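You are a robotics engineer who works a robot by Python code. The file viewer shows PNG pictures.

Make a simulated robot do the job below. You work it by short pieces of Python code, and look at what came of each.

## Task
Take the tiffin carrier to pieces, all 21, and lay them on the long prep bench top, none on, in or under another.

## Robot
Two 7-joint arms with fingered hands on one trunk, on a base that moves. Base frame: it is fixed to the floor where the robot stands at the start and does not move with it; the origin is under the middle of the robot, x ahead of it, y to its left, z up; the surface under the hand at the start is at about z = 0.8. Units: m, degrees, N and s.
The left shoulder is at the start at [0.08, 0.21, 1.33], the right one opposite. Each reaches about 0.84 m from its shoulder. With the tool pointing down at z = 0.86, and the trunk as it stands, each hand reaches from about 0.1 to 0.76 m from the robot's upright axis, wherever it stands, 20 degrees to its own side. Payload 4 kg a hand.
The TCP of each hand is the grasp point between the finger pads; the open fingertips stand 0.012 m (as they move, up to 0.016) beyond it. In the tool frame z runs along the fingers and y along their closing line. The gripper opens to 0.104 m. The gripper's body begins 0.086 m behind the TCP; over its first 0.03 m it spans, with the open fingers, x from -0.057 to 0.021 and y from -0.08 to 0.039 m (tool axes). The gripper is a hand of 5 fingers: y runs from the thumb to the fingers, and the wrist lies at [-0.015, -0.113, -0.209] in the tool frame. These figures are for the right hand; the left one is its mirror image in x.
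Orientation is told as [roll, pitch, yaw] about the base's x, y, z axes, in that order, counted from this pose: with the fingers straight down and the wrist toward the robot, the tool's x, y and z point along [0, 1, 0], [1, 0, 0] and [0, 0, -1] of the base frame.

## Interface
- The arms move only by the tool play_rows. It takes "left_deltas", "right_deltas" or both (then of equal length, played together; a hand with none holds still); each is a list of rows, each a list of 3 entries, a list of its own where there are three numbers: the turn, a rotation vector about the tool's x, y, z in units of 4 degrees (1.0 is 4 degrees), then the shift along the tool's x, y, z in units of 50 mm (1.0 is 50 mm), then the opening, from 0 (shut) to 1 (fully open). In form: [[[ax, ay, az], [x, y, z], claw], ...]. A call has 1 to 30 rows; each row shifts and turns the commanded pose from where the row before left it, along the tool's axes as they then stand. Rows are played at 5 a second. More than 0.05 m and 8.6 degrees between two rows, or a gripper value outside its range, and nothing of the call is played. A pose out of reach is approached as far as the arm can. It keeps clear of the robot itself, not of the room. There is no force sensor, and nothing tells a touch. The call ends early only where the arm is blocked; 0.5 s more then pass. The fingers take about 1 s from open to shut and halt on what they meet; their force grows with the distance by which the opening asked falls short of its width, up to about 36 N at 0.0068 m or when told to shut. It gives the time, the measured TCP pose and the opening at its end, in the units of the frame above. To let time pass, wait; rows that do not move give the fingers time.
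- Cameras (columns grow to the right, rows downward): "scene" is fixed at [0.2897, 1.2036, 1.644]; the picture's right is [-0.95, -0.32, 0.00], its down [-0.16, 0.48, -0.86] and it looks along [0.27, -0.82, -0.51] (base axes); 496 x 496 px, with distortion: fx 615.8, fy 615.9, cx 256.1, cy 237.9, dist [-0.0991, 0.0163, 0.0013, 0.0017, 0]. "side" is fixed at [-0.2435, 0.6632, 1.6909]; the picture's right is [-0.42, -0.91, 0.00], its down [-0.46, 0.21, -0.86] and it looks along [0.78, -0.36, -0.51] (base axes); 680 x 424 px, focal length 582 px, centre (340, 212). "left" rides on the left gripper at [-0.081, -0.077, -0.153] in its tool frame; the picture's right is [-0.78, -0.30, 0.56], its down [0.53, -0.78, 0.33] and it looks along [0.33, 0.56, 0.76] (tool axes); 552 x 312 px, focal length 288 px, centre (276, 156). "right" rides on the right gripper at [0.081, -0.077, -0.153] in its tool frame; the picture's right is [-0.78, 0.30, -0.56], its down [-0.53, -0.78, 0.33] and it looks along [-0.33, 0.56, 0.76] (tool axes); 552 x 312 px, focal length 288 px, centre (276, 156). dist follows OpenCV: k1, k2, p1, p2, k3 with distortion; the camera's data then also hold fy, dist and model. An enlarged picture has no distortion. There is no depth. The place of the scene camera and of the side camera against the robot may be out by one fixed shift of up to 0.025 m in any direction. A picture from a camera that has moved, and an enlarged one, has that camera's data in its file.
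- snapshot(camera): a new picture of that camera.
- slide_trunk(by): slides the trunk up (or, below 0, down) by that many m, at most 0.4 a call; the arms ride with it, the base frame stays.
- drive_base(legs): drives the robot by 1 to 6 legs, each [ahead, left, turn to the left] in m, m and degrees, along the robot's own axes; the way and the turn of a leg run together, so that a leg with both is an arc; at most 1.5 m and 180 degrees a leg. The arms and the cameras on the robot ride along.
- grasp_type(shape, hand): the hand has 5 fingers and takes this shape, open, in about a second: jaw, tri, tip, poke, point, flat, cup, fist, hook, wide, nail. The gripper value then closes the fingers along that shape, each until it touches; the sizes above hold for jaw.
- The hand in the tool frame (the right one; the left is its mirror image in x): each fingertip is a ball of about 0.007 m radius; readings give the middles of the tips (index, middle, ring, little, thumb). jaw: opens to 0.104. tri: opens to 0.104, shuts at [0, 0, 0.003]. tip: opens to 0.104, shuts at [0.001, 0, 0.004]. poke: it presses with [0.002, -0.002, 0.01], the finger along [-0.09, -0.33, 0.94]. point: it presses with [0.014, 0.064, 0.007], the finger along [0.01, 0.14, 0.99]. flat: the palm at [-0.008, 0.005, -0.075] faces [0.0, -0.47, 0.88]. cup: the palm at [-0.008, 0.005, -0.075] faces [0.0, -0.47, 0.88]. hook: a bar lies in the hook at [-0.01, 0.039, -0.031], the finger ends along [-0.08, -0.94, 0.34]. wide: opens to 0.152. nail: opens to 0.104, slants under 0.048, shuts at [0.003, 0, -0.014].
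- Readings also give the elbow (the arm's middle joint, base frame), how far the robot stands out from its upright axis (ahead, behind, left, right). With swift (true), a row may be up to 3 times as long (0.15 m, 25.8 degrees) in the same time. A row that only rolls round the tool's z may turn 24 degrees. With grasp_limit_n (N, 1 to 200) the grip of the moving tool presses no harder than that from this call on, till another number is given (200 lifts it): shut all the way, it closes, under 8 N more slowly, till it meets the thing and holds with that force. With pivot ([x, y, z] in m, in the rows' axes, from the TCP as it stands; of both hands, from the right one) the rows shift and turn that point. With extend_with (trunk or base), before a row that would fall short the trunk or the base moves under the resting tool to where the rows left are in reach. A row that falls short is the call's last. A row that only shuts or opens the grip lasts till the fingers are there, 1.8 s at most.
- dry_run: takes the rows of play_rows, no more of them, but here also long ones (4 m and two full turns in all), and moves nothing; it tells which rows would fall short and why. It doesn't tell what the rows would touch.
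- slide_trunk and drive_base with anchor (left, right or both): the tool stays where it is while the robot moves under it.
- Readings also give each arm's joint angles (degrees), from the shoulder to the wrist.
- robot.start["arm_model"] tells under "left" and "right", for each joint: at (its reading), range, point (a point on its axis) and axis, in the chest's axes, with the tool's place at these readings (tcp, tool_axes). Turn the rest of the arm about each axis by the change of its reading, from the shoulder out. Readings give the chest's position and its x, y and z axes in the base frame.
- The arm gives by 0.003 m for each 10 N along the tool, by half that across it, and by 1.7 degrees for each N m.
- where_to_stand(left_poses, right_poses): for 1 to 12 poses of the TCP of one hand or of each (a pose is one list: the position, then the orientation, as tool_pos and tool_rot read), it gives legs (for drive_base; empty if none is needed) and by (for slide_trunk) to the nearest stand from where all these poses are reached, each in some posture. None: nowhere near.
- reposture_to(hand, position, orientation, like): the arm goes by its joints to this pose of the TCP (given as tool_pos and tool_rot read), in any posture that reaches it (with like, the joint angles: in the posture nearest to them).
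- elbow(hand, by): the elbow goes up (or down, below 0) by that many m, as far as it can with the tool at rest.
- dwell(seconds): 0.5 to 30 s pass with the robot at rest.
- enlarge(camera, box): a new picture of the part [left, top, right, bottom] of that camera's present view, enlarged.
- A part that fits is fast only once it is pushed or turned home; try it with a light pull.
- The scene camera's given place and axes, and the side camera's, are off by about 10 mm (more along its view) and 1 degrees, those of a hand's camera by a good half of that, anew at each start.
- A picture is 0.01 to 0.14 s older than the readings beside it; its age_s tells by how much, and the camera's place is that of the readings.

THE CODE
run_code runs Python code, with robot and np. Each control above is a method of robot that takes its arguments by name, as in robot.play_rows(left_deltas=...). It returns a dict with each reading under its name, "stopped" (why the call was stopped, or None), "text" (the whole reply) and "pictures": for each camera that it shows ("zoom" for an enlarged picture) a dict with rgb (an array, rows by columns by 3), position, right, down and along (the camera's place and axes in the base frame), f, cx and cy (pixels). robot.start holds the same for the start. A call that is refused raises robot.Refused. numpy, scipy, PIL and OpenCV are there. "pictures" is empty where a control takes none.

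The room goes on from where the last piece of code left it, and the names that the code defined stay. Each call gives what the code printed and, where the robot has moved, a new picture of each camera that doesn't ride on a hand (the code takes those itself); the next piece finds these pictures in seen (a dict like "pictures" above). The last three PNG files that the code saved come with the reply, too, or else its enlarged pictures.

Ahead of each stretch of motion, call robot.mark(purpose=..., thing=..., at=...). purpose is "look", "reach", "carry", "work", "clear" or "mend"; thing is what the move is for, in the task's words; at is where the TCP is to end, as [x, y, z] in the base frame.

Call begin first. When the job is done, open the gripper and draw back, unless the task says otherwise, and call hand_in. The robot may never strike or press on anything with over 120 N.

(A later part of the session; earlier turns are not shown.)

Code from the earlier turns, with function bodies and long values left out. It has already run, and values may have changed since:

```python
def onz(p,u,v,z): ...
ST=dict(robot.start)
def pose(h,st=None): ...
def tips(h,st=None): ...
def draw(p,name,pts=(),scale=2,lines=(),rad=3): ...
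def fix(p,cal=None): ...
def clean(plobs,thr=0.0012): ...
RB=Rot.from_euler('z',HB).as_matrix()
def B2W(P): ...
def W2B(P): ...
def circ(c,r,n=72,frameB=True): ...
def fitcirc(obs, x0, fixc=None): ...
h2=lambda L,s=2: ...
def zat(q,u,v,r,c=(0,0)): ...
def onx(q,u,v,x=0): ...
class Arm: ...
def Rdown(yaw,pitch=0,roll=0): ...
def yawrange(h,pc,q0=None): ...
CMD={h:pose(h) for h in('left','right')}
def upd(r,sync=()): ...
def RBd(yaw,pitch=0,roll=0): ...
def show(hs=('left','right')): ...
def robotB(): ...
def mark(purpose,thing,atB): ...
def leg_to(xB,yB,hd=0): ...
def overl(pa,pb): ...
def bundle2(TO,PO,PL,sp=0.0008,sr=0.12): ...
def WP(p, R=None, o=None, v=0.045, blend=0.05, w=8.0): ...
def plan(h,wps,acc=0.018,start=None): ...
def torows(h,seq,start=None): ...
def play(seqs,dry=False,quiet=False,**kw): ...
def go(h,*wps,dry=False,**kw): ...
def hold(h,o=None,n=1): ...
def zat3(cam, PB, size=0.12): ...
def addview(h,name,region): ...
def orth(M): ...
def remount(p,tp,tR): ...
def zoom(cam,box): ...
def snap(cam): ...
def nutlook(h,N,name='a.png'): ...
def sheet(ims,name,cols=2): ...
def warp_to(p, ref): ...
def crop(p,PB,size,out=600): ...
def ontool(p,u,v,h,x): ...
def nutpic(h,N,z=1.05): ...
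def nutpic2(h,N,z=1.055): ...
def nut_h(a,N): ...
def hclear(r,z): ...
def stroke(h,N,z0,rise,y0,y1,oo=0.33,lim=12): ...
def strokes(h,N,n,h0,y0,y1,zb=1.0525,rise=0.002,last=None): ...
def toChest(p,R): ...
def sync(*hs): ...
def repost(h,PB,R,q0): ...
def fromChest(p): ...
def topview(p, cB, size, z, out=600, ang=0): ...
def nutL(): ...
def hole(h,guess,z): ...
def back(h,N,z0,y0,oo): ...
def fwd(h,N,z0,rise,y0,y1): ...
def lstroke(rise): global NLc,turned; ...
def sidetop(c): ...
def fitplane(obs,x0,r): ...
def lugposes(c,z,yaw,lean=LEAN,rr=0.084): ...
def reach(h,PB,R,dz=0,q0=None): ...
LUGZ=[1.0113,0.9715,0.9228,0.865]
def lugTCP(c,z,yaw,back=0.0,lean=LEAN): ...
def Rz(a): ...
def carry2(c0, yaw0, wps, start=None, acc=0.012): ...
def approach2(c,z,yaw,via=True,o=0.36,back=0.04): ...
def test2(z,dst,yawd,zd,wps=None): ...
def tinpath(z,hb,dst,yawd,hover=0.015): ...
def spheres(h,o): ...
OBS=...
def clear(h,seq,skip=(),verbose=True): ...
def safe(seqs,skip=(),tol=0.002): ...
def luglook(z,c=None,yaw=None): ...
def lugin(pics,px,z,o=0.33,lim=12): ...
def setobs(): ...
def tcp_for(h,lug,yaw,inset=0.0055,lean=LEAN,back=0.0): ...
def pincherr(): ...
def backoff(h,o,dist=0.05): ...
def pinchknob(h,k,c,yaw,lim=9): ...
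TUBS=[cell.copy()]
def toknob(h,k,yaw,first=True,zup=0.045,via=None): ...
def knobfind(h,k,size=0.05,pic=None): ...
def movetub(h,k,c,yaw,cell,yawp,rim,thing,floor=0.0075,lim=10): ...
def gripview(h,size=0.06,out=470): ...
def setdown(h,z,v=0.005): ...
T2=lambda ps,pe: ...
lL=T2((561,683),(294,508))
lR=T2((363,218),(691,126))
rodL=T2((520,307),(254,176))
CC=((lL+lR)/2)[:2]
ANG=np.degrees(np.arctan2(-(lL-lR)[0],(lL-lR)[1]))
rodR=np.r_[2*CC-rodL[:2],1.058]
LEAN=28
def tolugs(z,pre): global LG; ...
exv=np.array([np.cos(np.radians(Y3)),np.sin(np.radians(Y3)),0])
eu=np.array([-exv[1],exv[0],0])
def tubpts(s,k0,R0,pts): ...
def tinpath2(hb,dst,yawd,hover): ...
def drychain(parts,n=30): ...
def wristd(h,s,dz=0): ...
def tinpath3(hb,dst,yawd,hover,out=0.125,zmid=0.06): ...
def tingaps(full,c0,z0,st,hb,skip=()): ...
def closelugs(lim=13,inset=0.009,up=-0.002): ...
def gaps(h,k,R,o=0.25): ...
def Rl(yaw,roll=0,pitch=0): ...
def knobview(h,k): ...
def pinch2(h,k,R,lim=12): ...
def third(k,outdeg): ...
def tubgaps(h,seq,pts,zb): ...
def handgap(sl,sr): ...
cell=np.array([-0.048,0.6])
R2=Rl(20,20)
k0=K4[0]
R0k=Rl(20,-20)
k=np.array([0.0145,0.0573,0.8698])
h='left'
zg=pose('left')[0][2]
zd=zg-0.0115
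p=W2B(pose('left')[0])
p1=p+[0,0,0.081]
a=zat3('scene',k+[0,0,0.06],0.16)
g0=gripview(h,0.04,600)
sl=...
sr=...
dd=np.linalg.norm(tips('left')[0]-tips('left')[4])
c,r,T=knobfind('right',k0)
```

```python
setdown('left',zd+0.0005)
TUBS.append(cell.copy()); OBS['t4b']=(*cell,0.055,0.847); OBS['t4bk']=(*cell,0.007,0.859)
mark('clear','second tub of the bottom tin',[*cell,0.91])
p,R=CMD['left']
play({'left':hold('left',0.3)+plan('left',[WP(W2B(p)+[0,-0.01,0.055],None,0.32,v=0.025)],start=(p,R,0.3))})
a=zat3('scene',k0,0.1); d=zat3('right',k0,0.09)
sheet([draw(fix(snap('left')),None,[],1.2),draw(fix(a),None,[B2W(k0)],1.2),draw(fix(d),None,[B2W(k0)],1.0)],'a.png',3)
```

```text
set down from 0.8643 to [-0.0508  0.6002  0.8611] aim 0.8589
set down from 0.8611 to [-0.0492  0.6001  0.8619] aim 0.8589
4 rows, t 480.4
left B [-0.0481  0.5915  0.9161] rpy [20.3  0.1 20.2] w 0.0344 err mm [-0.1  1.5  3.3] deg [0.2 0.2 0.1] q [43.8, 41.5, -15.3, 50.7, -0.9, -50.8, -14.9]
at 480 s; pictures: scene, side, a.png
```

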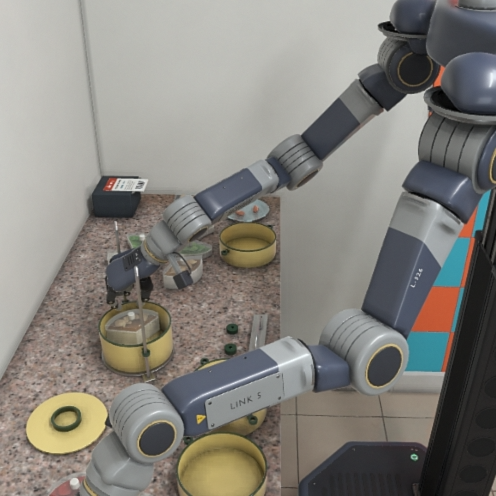

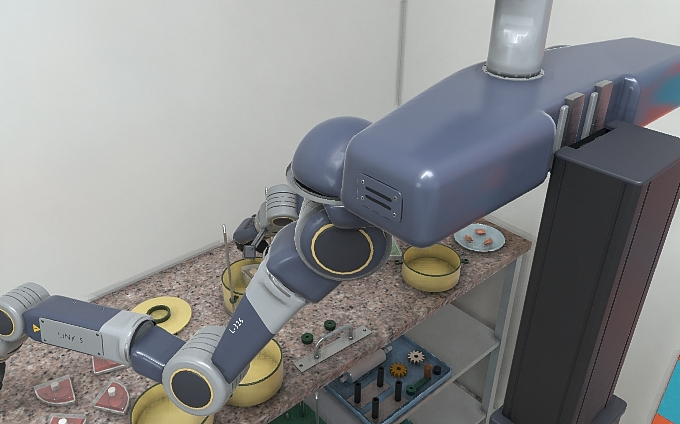

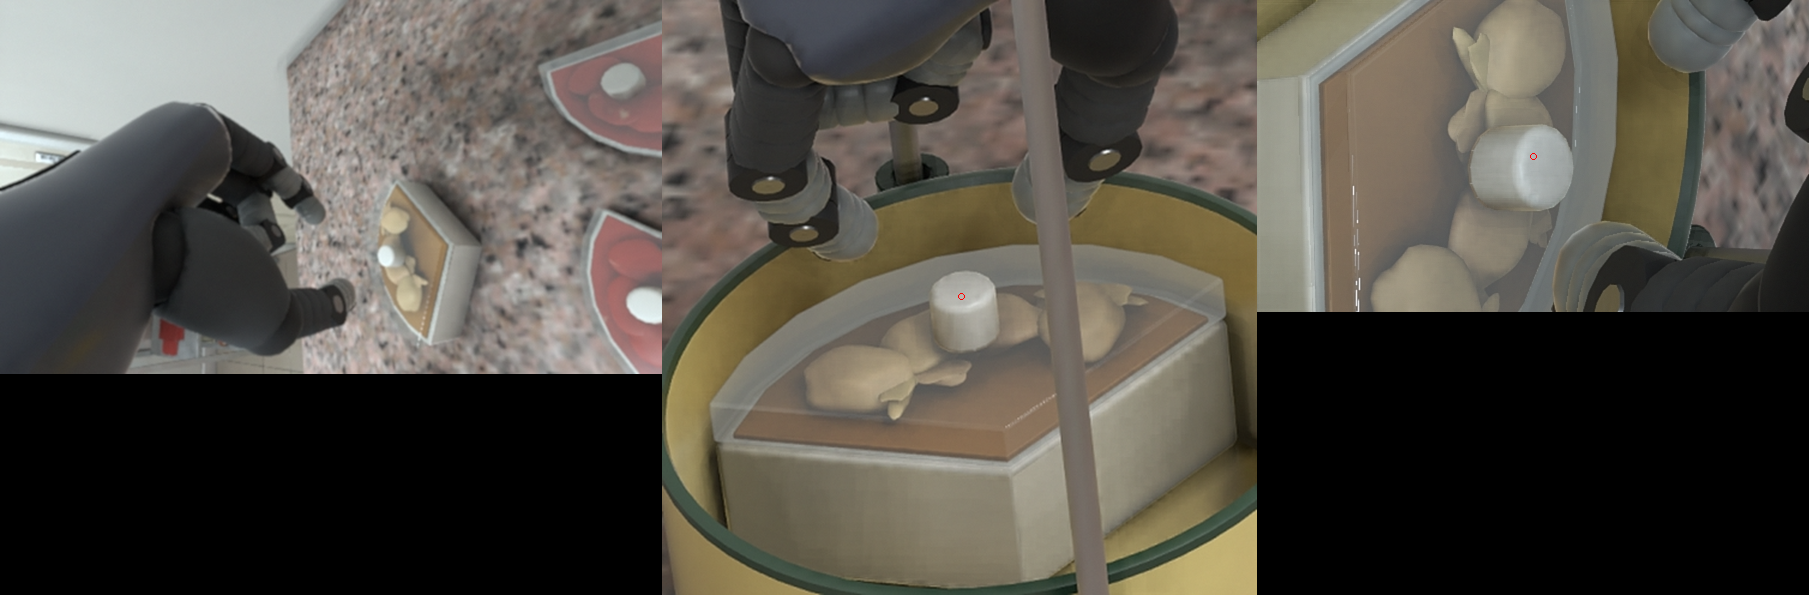

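```python
def pinch2(h,k,R,lim=13):
    sync(h); s=1 if h=='right' else -1
    aim=B2W(np.array(k)-[0,0,0.0045]); tgt=aim-R@np.array([0.0005*s,0,0.003])
    play({h:plan(h,[WP(W2B(tgt),R,0.24,v=0.012)])},quiet=True)
    e=aim-tips(h)[[0,4]].mean(0); el=e@R; print('before closing, knob from pinch mm',np.round(el*1000,1))
    p=CMD[h][0]+0.85*e
    play({h:[(p,R,0.2)]+[(p,R,0.0)]*3},grasp_limit_n=lim,quiet=True); dd=np.linalg.norm(tips(h)[0]-tips(h)[4]); print('tip gap',dd,W2B(tips(h)[[0,4]]).mean(0)-k,ST[h+'_fingertips'][1]); assert 0.018<dd<0.029
    return pose(h)[0][2]
k=np.array([0.0098,-0.0073,0.8702]); h='right'
mark('reach','third tub of the bottom tin',k)
zg=pinch2(h,k,R0k); zd=zg-0.0112; cell=np.array([0.068,-0.168]); g0=gripview(h,0.05,600)
p=W2B(pose(h)[0]); p1=p+[0,0,0.082]
mark('carry','third tub of the bottom tin',[*cell,zd])
play({h:plan(h,[WP(p1,None,v=0.016)])}); print(np.linalg.norm(tips(h)[0]-tips(h)[4]))
R3=Rl(12,-20)
seq=plan(h,[WP(p1-0.17*exv+0.008*eu,None,v=0.026,blend=0.06),WP([-0.06,-0.17,0.945],R3,v=0.028,blend=0.05),WP([*cell,0.925],R3,v=0.028,blend=0.03),WP([*cell,zd+0.007],R3,v=0.018)],acc=0.012)
w=tubgaps(h,seq,third(k,-66),0.8+p1[2]-zd); print(safe({h:seq}))
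sheet([g0,gripview(h,0.05,600)],'a.png',2)
```

```text
before closing, knob from pinch mm [1.7 1.6 0.5]
tip gap 0.023358724280234163 [-0.0018  0.0016 -0.0021] [-0.0082, -0.0038, -0.0553]
6 rows, t 484.2
right B [ 0.0099 -0.005   0.9532] rpy [-20.5   0.   20.4] w 0.0147 err mm [0.1 0.4 1.4] deg [-0.5 -0.2  0.3] q [-0.8, 48.6, -57.4, 62.7, 4.3, -69.6, 27.9]
0.02195700343853869
tub gaps {'rodR': 0.019, 'stack': 0.018, 'half1': 0.007, 't4a': 0.026}
right near: {'rodR': (0.0122, 0, 16)}
True
at 484 s; pictures: scene, side, a.png
```

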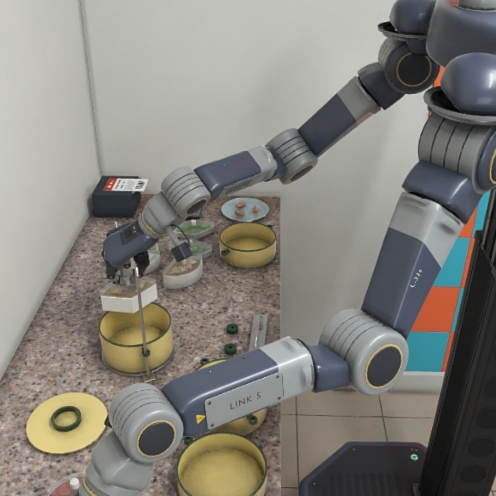

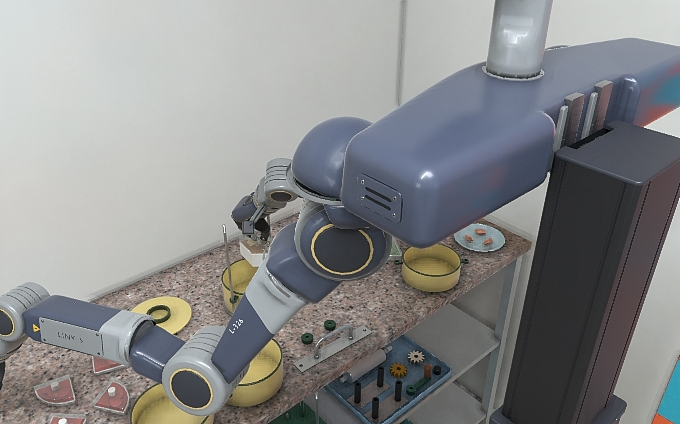

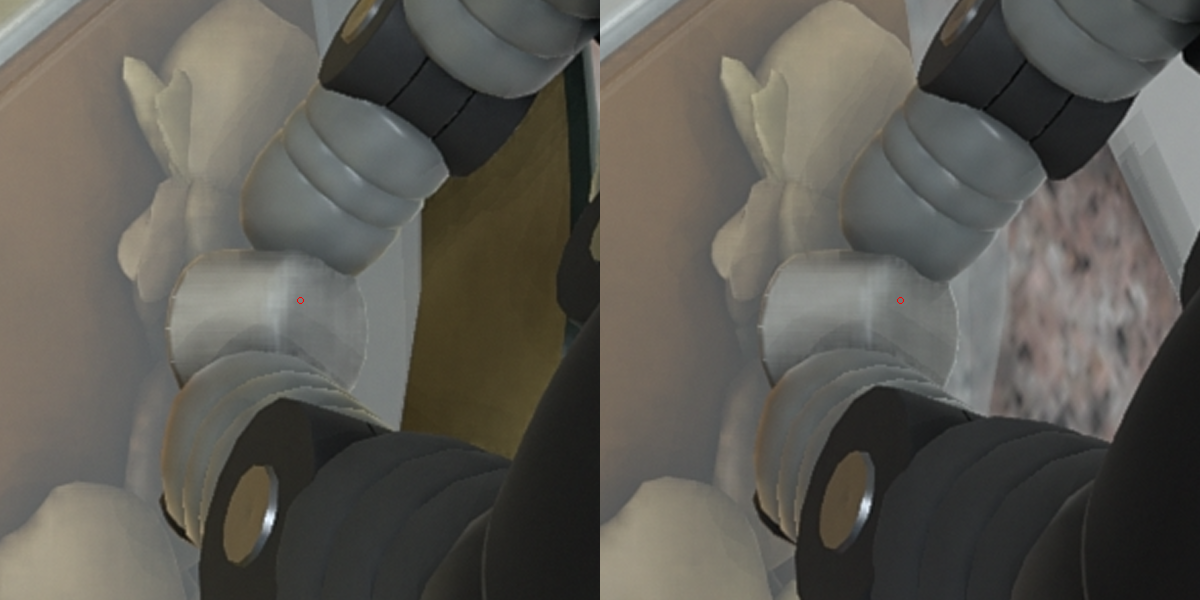

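```python
play({h:seq}); dd=np.linalg.norm(tips(h)[0]-tips(h)[4]); print(dd); assert dd>0.018
setdown(h,zd+0.0005)
TUBS.append(cell.copy()); OBS['t4c']=(*cell,0.055,0.847); OBS['t4ck']=(*cell,0.007,0.859)
a=zat3('scene',[0.0,-0.15,0.83],0.4); b=zat3('side',[*CC,0.86],0.25)
z=LUGZ[3]; P=lugposes(CC,z,ANG)
sheet([draw(fix(a),None,[],1.6,[circ(P[h_][0]+[0,0,0.003],0.008) for h_ in P]),draw(fix(b),None,[],1.4,[circ(P[h_][0]+[0,0,0.003],0.008) for h_ in P]),draw(fix(snap('right')),None,[],1.4)],'a.png',2)
```

```text
19 rows, t 488.4
right B [ 0.0691 -0.168   0.8658] rpy [-20.5  -0.3  12. ] w 0.0108 err mm [1.1 0.  0.2] deg [-0.4 -0.4 -0.1] q [11.9, 46.6, -56.8, 44.7, 4.8, -47.9, 22.5]
0.020561371549583013
set down from 0.8658 to [ 0.0702 -0.1697  0.8594] aim 0.8591
at 489 s; pictures: scene, side, a.png
```

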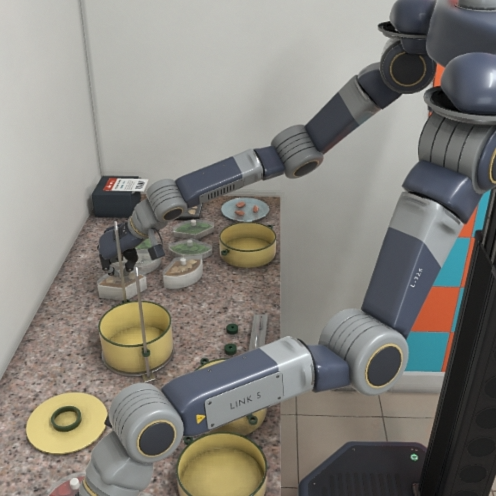

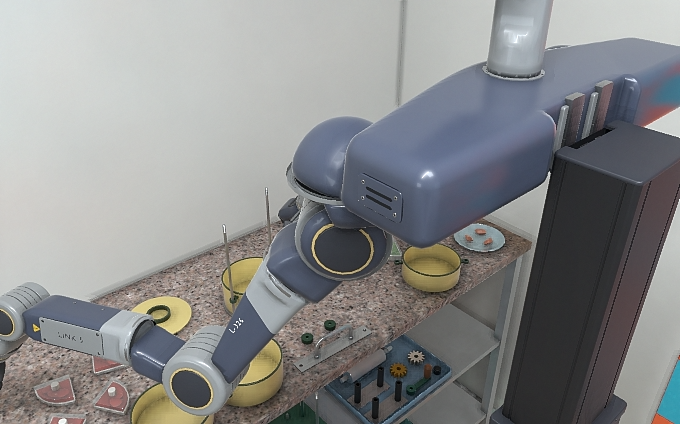

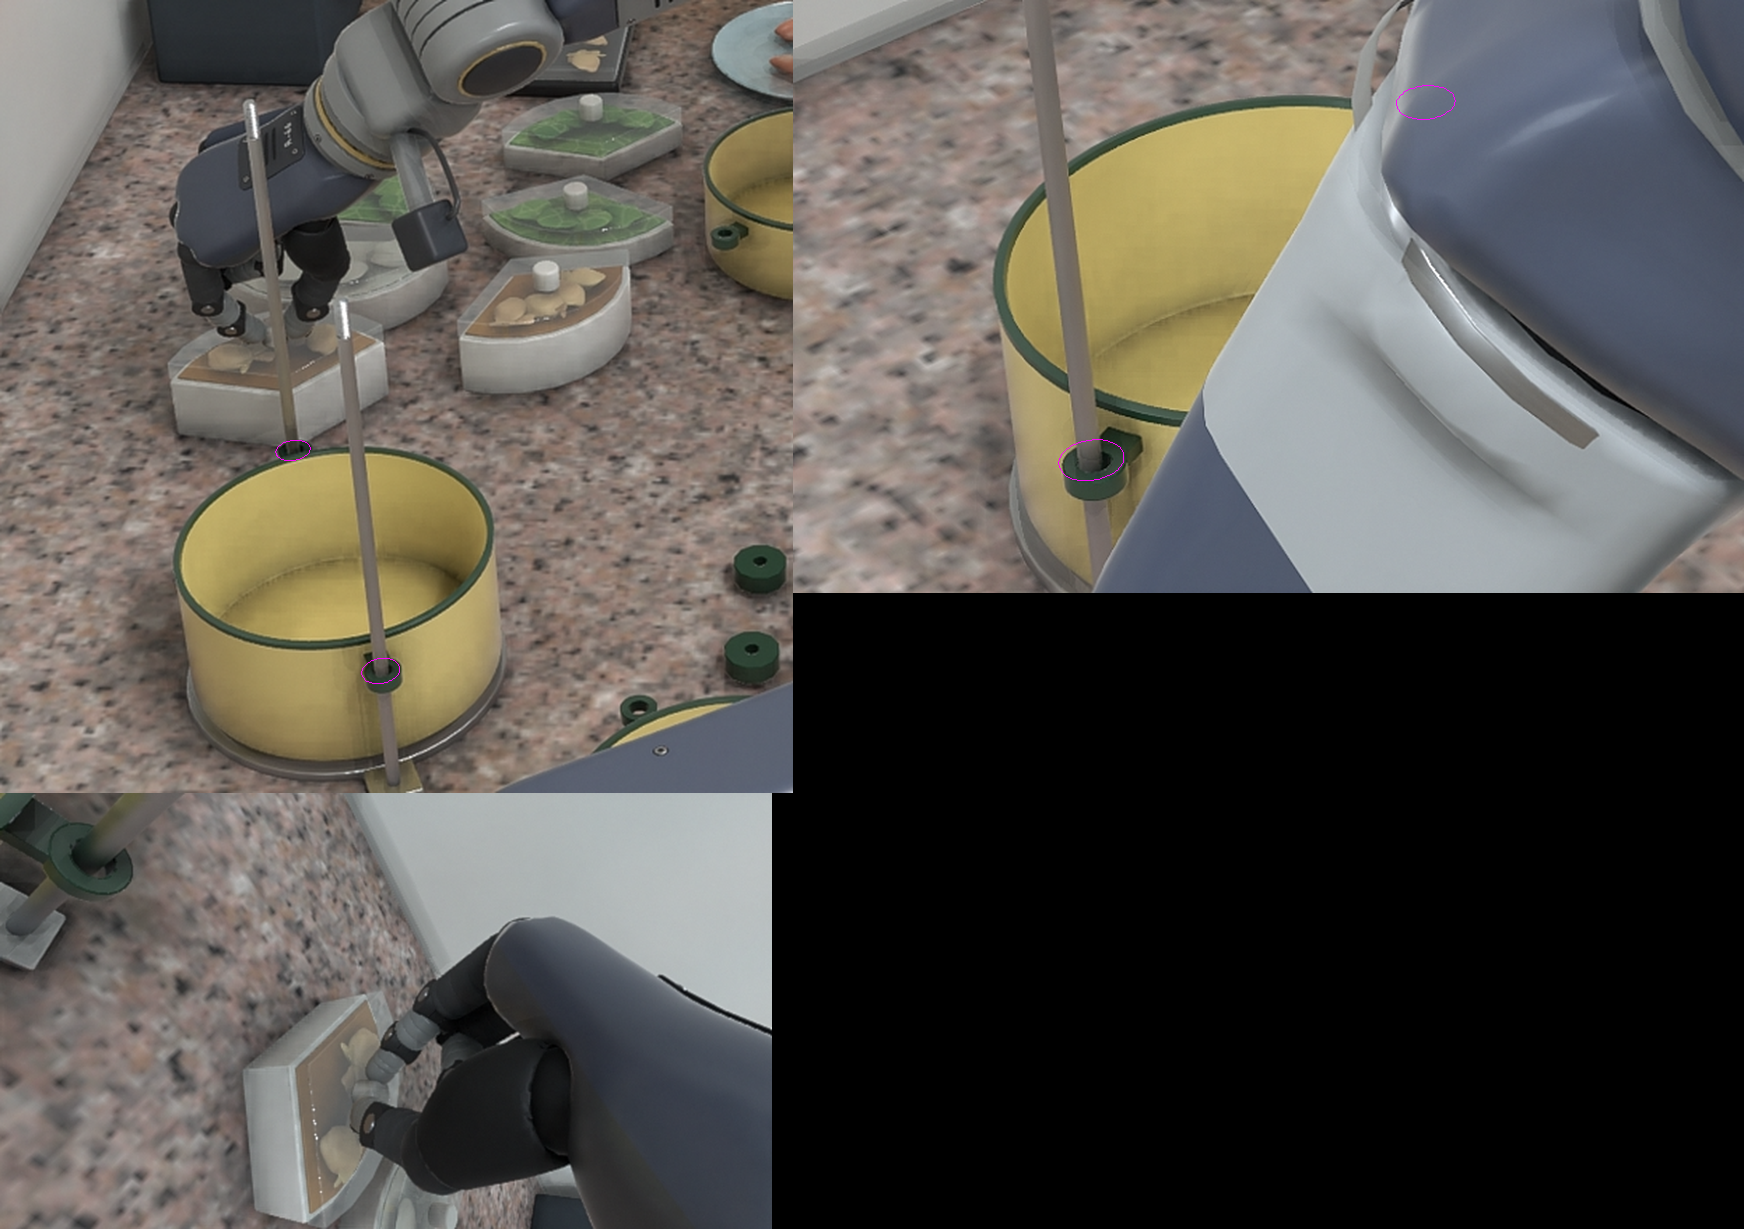

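```python
print(ST['chest position'],ST['trunk travel left (down, up)'])
z=LUGZ[3]; DZ=0.05
p,R=CMD['right']; pB=W2B(p); sync('left'); pL=W2B(CMD['left'][0])
pre={'right':(hold('right',0.27),[WP(pB+[0,-0.003,0.07],None,0.3,v=0.03,blend=0.04)]),'left':([],[WP(pL+[-0.01,-0.1,0.06],None,0.32,blend=0.08)])}
LG={'left':np.r_[lL[:2],z],'right':np.r_[lR[:2],z]}; seqs={}
for h in LG:
    p1,R=tcp_for(h,LG[h],ANG,0.0,LEAN,0.08); p2,_=tcp_for(h,LG[h],ANG,0.004,LEAN,0.03)
    first,w=pre[h]; st_=first[-1] if first else None
    seqs[h]=list(first)+plan(h,w+[WP(p1+[0,0,DZ*0.5],R,0.34,blend=0.04),WP(p2+[0,0,DZ],R,0.32,v=0.025)],start=st_)
print(safe(seqs,skip=('t4c','t4ck')),[len(s) for s in seqs.values()],handgap(seqs['left'],seqs['right']))
dst=np.array([-0.2,-0.193]); yawd=-30; hb=0.0605
st={h:(B2W(tcp_for(h,LG[h],ANG,0.0085,LEAN)[0]),tcp_for(h,LG[h],ANG,0.0085,LEAN)[1],0.0) for h in LG}
full=carry2([*CC,z],ANG,tinpath3(hb,dst,yawd,0.0,zmid=0.08),start=st,acc=0.008)
OBS['stack']=(*CC,0.075,0.812)
tingaps(full,CC,z,st,hb)
for h in full: clear(h,full[h][:5]); clear(h,full[h][15:]); print(h,len(full[h]),np.round([wristd(h,s,-DZ) for s in full[h][::3]],3))
```

```text
[0.2415, 0.1973, 1.33] [-0.705, 0.135]
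left near: {}
right near: {}
True [13, 10] (np.float64(0.143), 12)
tin gaps {'rodL': 0.012, 'rodR': 0.012, 'tin2': 0.022, 't4a': 0.022}
left near: {'rodL': (0.0042, 4, 6)}
left near: {}
left 38 [0.408 0.385 0.366 0.352 0.345 0.308 0.269 0.265 0.291 0.327 0.371 0.413 0.435]
right near: {'rodR': (0.0043, 4, 6)}
right near: {}
right 38 [0.544 0.527 0.513 0.503 0.498 0.457 0.4   0.334 0.287 0.252 0.232 0.244 0.279]
at 489 s; pictures: scene, side
```

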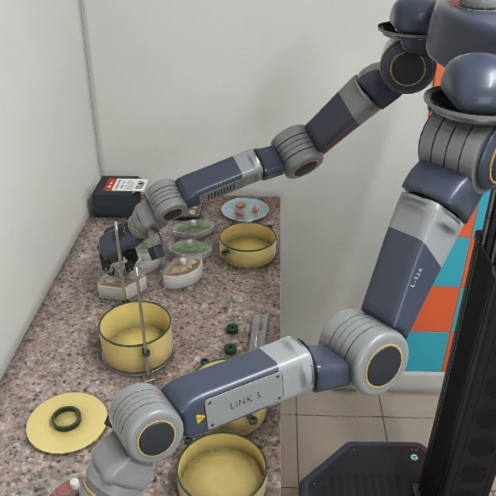

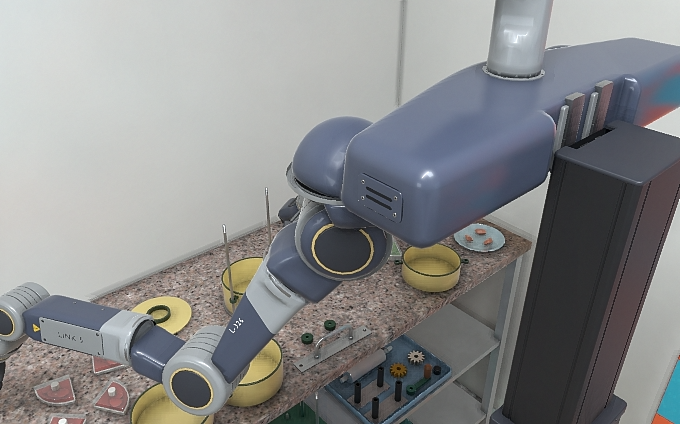

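```python
mark('reach','bottom tin',LG['left'])
play(seqs)
r=upd(robot.slide_trunk(by=-DZ),('left','right')); sync('left','right'); show(); print(ST['chest position'])
pics,ims=luglook(z); a=zat3('scene',[0.06,-0.2,0.83],0.3); sheet(ims+[draw(fix(a),None,[],1.3)],'a.png',2)
```

```text
13 rows, t 492.9
left B [-0.0457  0.1146  0.9427] rpy [-28.3   0.   24.9] w 0.031 err mm [-0.4  0.4 -1. ] deg [-0.3 -0.1  0.1] q [11.0, 12.0, -20.9, 92.0, 1.8, -57.9, 45.4]
right B [ 0.0363 -0.06    0.9432] rpy [27.9  0.  24.9] w 0.0343 err mm [ 0.6  1.2 -0.5] deg [-0.1 -0.   0.1] q [13.7, 48.8, -36.5, 44.1, 63.5, -57.9, -16.5]
left B [-0.0474  0.1145  0.8929] rpy [-28.2   0.1  24.8] w 0.031 err mm [0. 0. 0.] deg [0. 0. 0.] q [13.6, 12.2, -24.1, 92.3, 1.9, -58.1, 46.2]
right B [ 0.0354 -0.0615  0.8942] rpy [27.9  0.  24.9] w 0.0343 err mm [0. 0. 0.] deg [0. 0. 0.] q [14.3, 48.9, -37.8, 44.6, 64.2, -57.8, -16.0]
[0.2415, 0.1954, 1.2788]
at 494 s; pictures: scene, side, a.png
```

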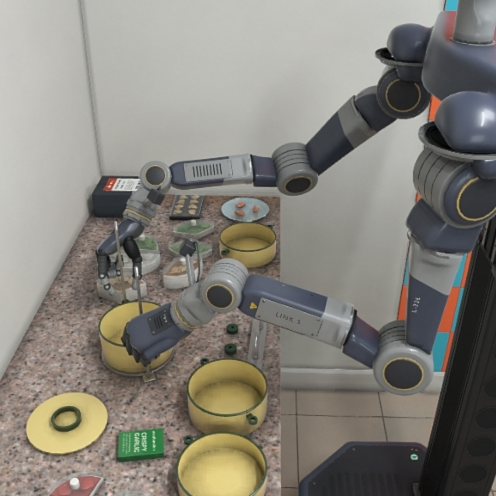

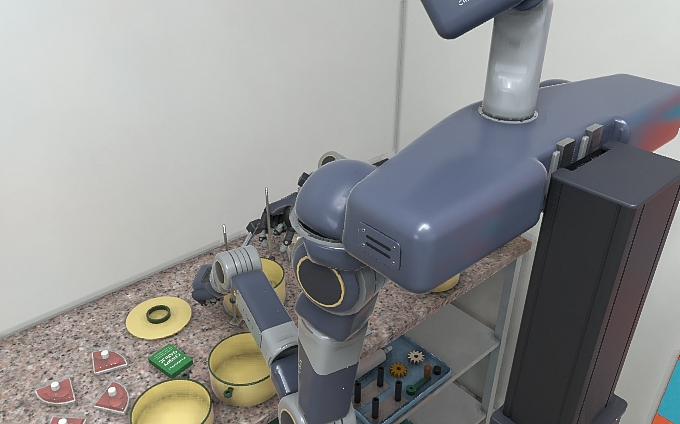

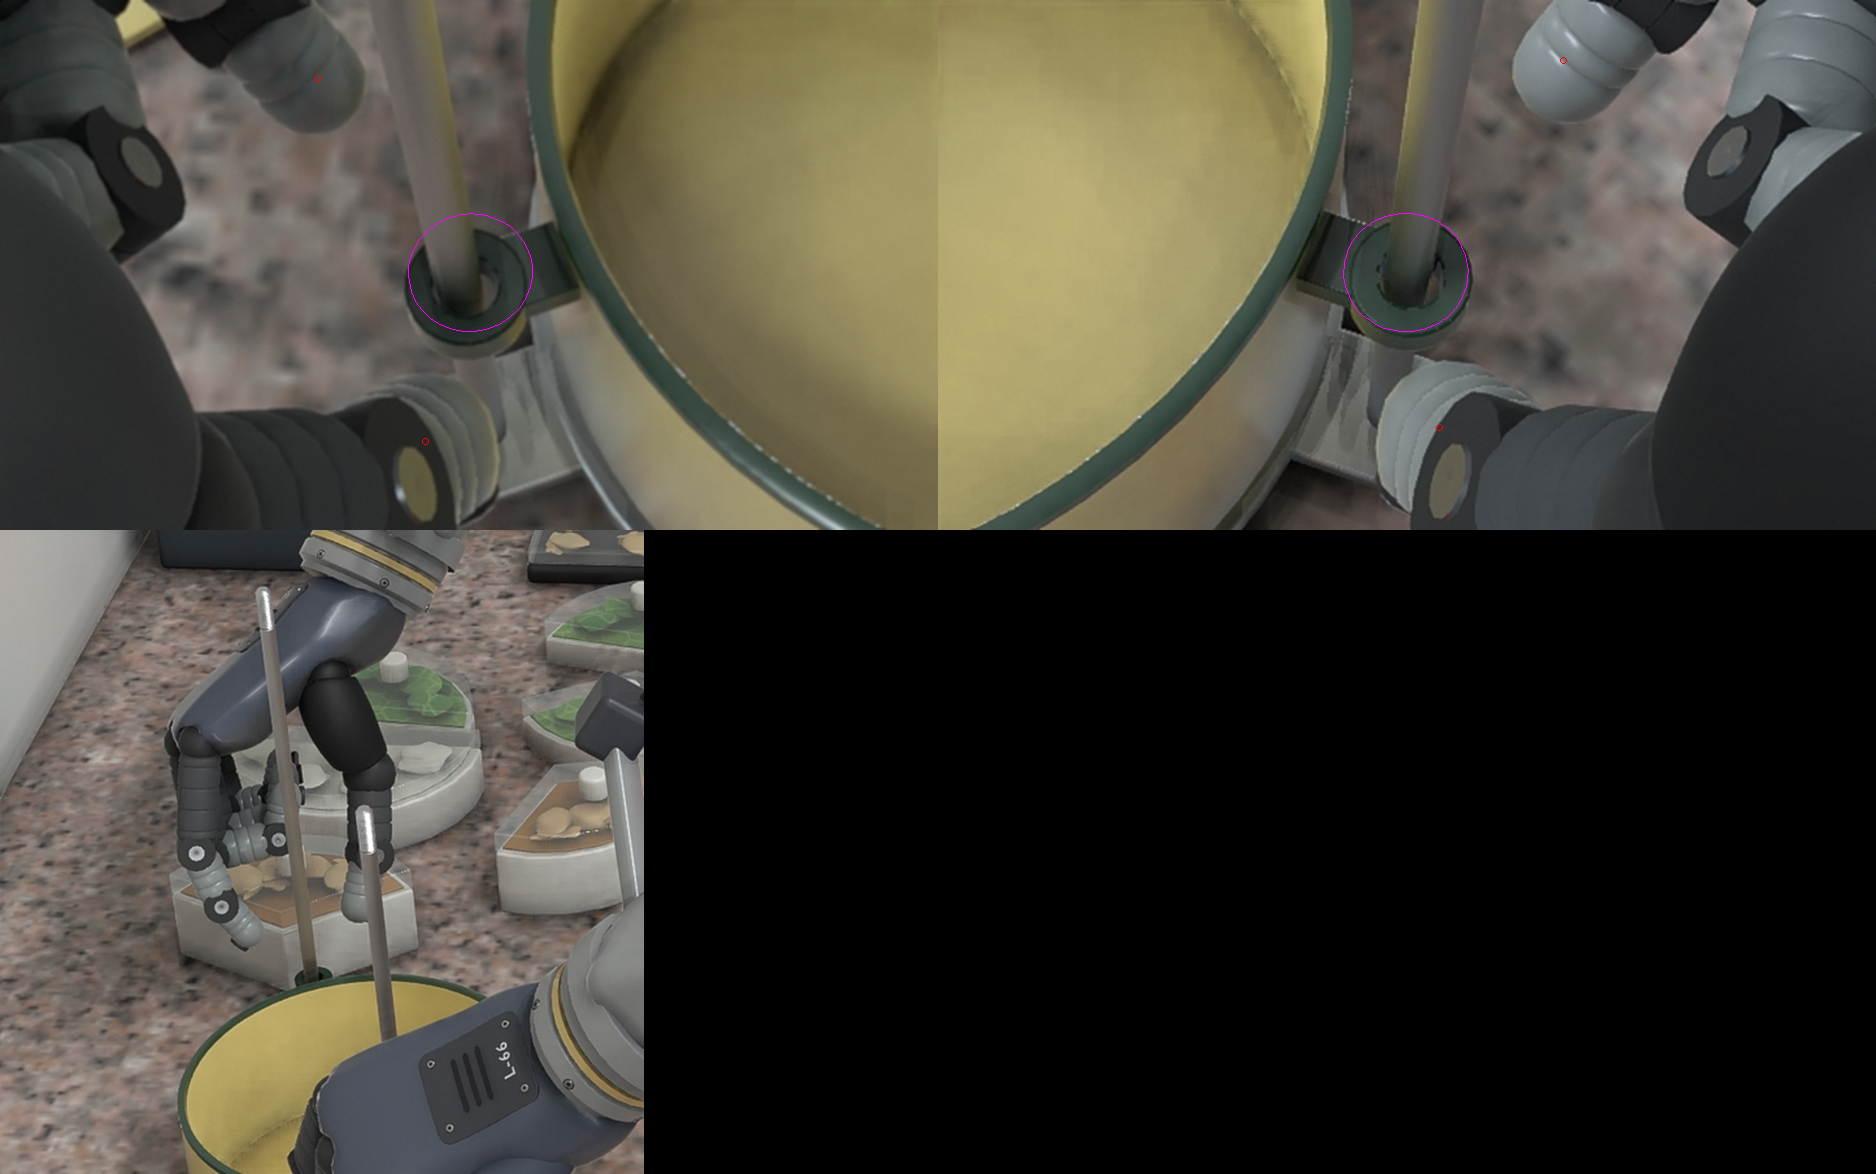

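```python
for h,uv in(('left',(465,285)),('right',(1411-938,278))):
    X=W2B(onz(fix(pics[h]),uv[0]/1.7,uv[1]/1.7,z+0.003)); print(h,X,LG[h]); LG[h][:2]=X[:2]
seqs={}
for h in LG:
    p,R=tcp_for(h,LG[h],ANG,0.0075,LEAN); seqs[h]=plan(h,[WP(p,R,0.25,v=0.012)])
play(seqs); pincherr()
def closelugs(lim=13,inset=0.0095,up=-0.002):
    ey=np.array([-np.sin(np.radians(ANG)),np.cos(np.radians(ANG)),0]); seqs={}
    for h,s in(('left',1),('right',-1)):
        m=W2B(tips(h)[[0,4]]).mean(0); e=LG[h]-s*inset*ey+[0,0,up]-m
        p,R=CMD[h]; p2=p+RB@e*0.85; seqs[h]=[(p2,R,0.21)]+[(p2,R,0.0)]*3
    play(seqs,grasp_limit_n=lim); pincherr()
    for h in LG: print(h,'tip gap',np.linalg.norm(tips(h)[0]-tips(h)[4]),ST[h+'_fingertips'][1])
closelugs()
pics,ims=luglook(z); sheet(ims,'a.png',2)
```

```text
left [-0.0418  0.1033  0.868 ] [-0.04   0.103  0.865]
right [ 0.0303 -0.0508  0.868 ] [ 0.0306 -0.05    0.865 ]
3 rows, t 495.1
left B [-0.0395  0.0991  0.8677] rpy [-27.9   0.   24.8] w 0.0265 err mm [0.2 0.6 0.5] deg [ 0.1  0.  -0. ] q [10.9, 13.0, -25.0, 86.5, -1.0, -53.3, 50.2]
right B [ 0.0286 -0.0464  0.8653] rpy [27.9  0.  24.9] w 0.0243 err mm [ 0.5 -0.3 -1.9] deg [-0.1 -0.   0.1] q [12.0, 46.8, -37.4, 42.2, 64.2, -54.0, -17.8]
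left across -0.2 outward -6.8 up -0.7 w 0.0265
right across -0.5 outward -5.5 up -1.1 w 0.0243
4 rows, t 496.6
left B [-0.0387  0.0972  0.8662] rpy [-27.9   0.   25. ] w 0.0 err mm [-0.2  0.6  0.2] deg [0.1 0.  0.2] q [10.8, 13.1, -24.9, 86.2, -1.1, -53.2, 50.4]
right B [ 0.0261 -0.043   0.8644] rpy [27.7  0.  24.7] w 0.0029 err mm [-1.  -0.2 -2. ] deg [-0.3 -0.1 -0.1] q [11.9, 46.4, -37.6, 42.8, 63.7, -53.7, -17.1]
left across -3.6 outward -9.3 up -2.6 w 0.0
right across -1.5 outward -10.8 up -4.4 w 0.0029
left tip gap 0.021499069747317003 [0.0081, -0.0037, -0.0472]
right tip gap 0.020369830632580094 [-0.0081, -0.0042, -0.0503]
at 497 s; pictures: scene, side, a.png
```

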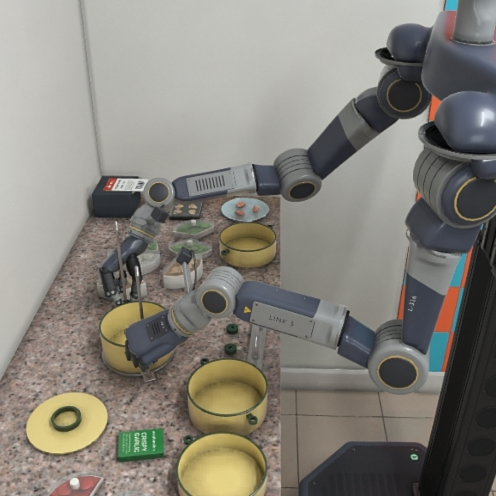

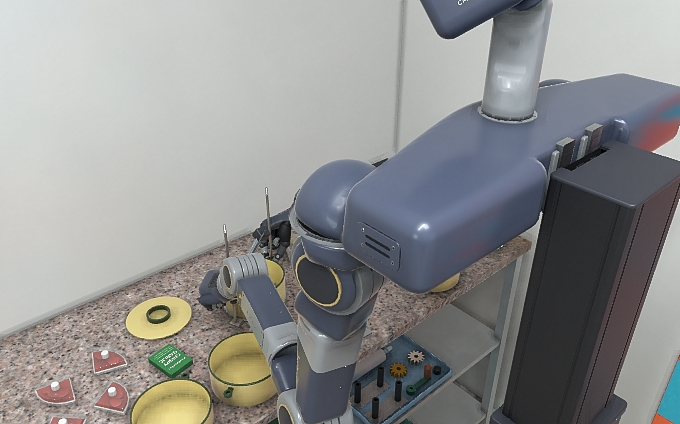

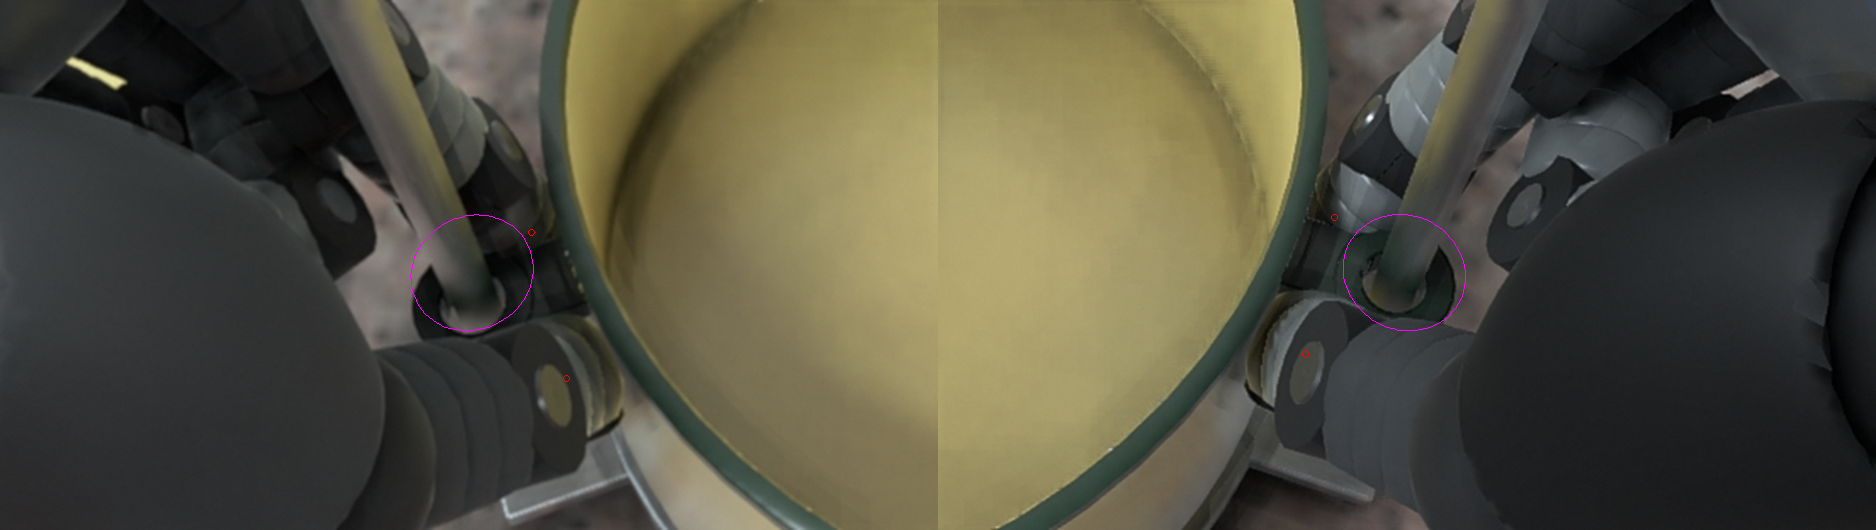

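```python
mark('carry','bottom tin',[*dst,0.8+hb])
up=carry2([*CC,z],ANG,[WP([*CC,z+0.04],ANG,v=0.01)])
play({h:hold(h,None,2)+up[h] for h in up})
for h in LG: print(h,'tip gap',np.linalg.norm(tips(h)[0]-tips(h)[4]),ST[h+'_fingertips'][1],W2B(tips(h)[[0,4]]).mean(0))
pics,ims=luglook(z+0.04); a=zat3('scene',[*CC,0.86],0.3)
sheet(ims+[draw(fix(a),None,[],1.4,[circ([*CC,0.806],0.072)])],'a.png',2)
```

```text
7 rows, t 498.4
left B [-0.0388  0.1018  0.9052] rpy [-27.3   0.1  25.8] w 0.0056 err mm [-0.3  5.3 -0.8] deg [0.6 0.4 1. ] q [10.2, 15.3, -24.5, 91.7, -1.2, -61.3, 51.2]
right B [ 0.0283 -0.0457  0.9032] rpy [27.7  0.  24.6] w 0.0015 err mm [ 1.3 -2.8 -3.2] deg [-0.3 -0.1 -0.2] q [13.8, 47.7, -37.9, 49.3, 60.8, -58.5, -11.0]
left tip gap 0.021486274688740228 [0.0075, -0.002, -0.058] [-0.0373  0.0947  0.9052]
right tip gap 0.01973246056628516 [-0.0084, -0.0028, -0.0579] [ 0.0254 -0.0435  0.8998]
at 498 s; pictures: scene, side, a.png
```

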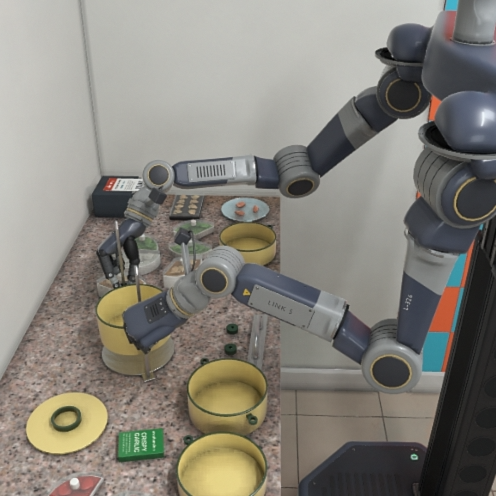

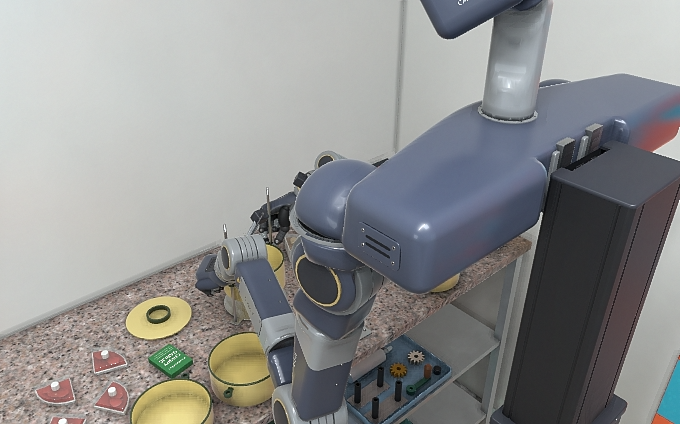

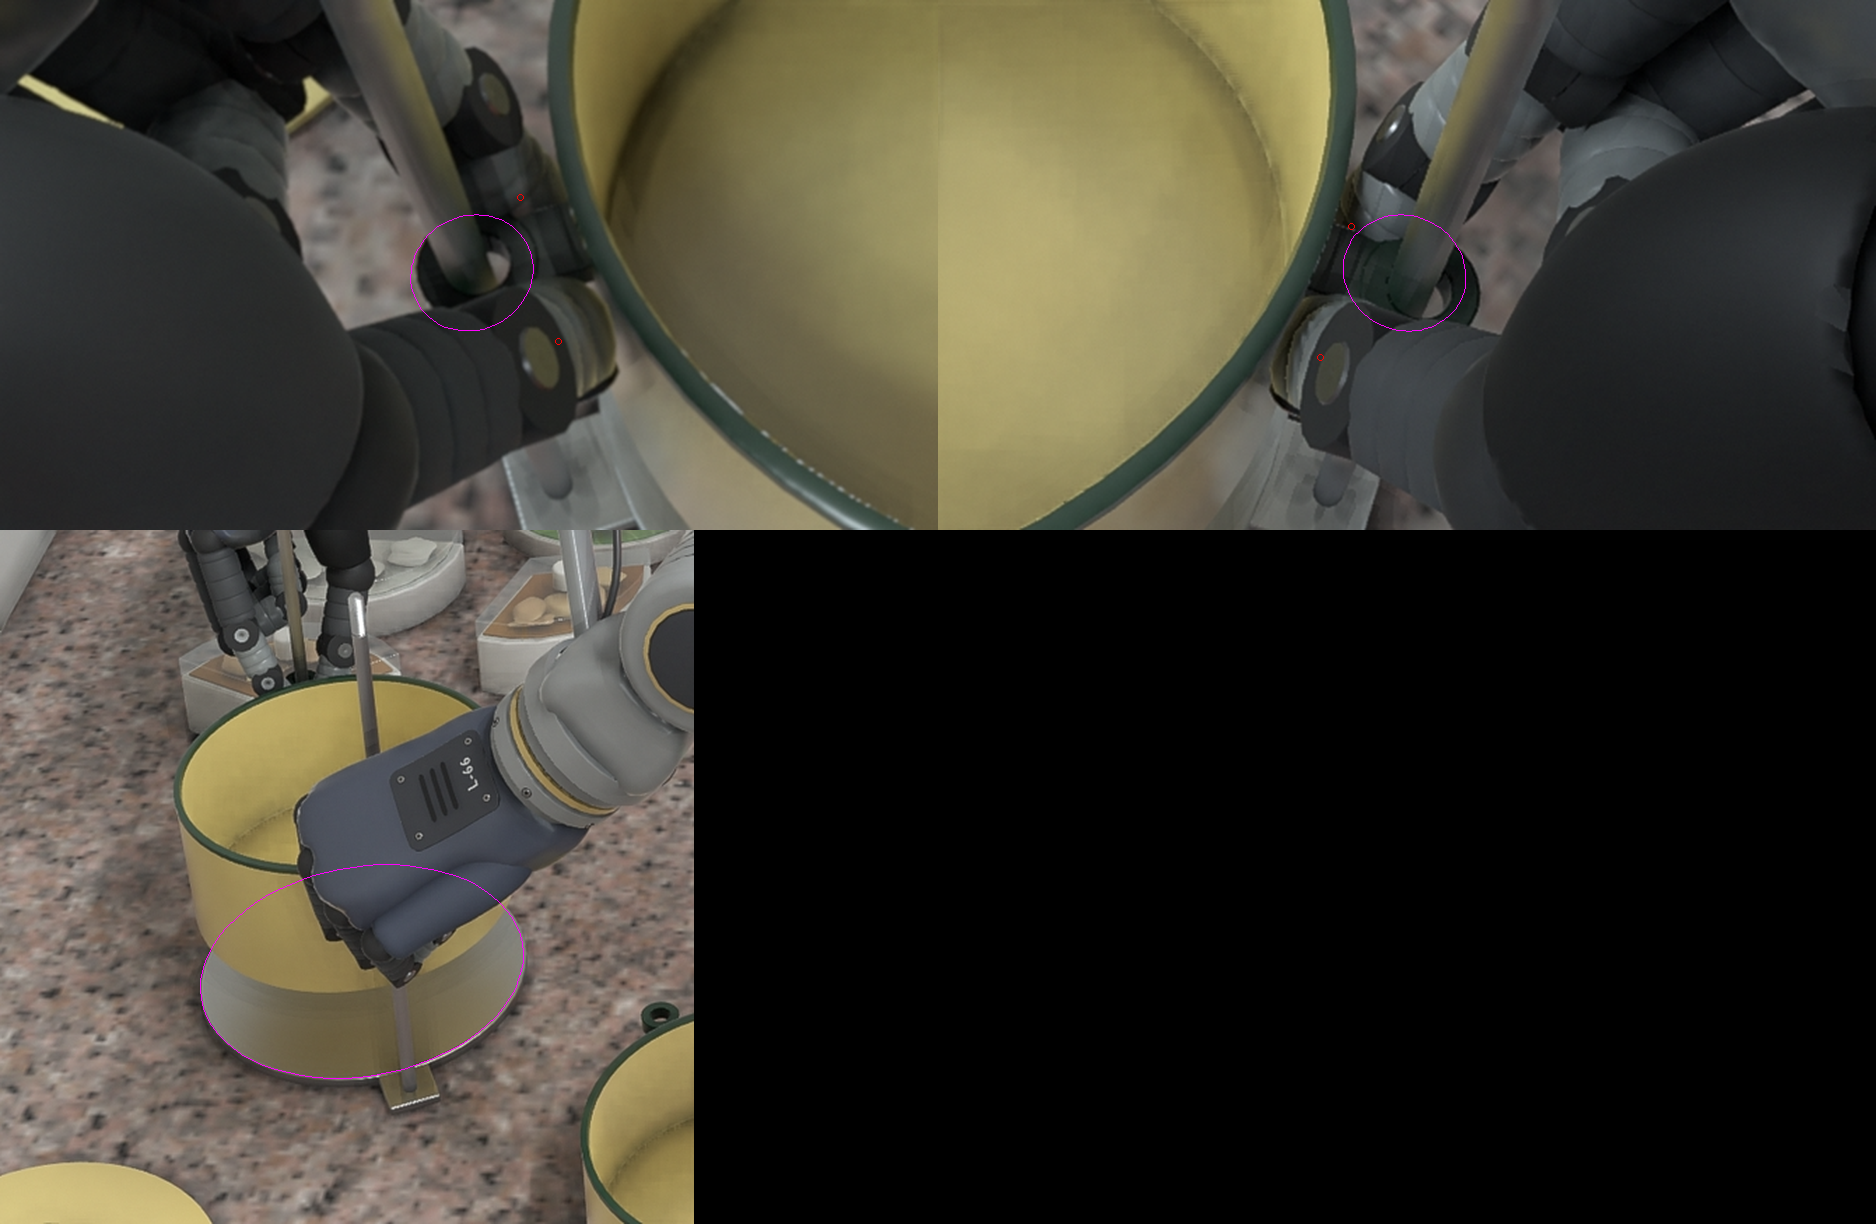

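```python
up=carry2([*CC,z+0.04],ANG,[WP([*CC,1.085],ANG,v=0.014)],acc=0.008)
ey=np.array([-np.sin(np.radians(ANG)),np.cos(np.radians(ANG)),0])
for h,s in(('left',1),('right',-1)):
    up[h]=[(p+RB@(s*0.0015*ey)*min(1,(i+1)/3),R,o) for i,(p,R,o) in enumerate(up[h])]
play(up)
for h in LG: print(h,'tip gap',np.linalg.norm(tips(h)[0]-tips(h)[4]),W2B(tips(h)[[0,4]]).mean(0))
pics,ims=luglook(1.085); a=zat3('scene',[*CC,0.94],0.4)
sheet(ims+[draw(fix(a),None,[B2W([*rodL[:2],1.058]),B2W([*rodR[:2],1.058])],1.6,[circ([*CC,0.806],0.072)])],'a.png',2)
```

```text
14 rows, t 501.5
left B [-0.0386  0.1012  1.0854] rpy [-27.4   0.1  25.7] w 0.0055 err mm [ 0.5  3.2 -0.6] deg [0.5 0.3 1. ] q [6.3, 37.0, -20.5, 104.5, 5.3, -94.6, 53.1]
right B [ 0.0276 -0.0463  1.0837] rpy [27.5  0.1 24.4] w 0.0014 err mm [-0.1 -2.1 -2.7] deg [-0.5 -0.1 -0.4] q [15.9, 61.5, -36.0, 63.5, 60.1, -77.5, 7.6]
left tip gap 0.020357308270004707 [-0.0378  0.0939  1.0855]
right tip gap 0.01973246056628516 [ 0.0247 -0.0441  1.0803]
at 502 s; pictures: scene, side, a.png
```

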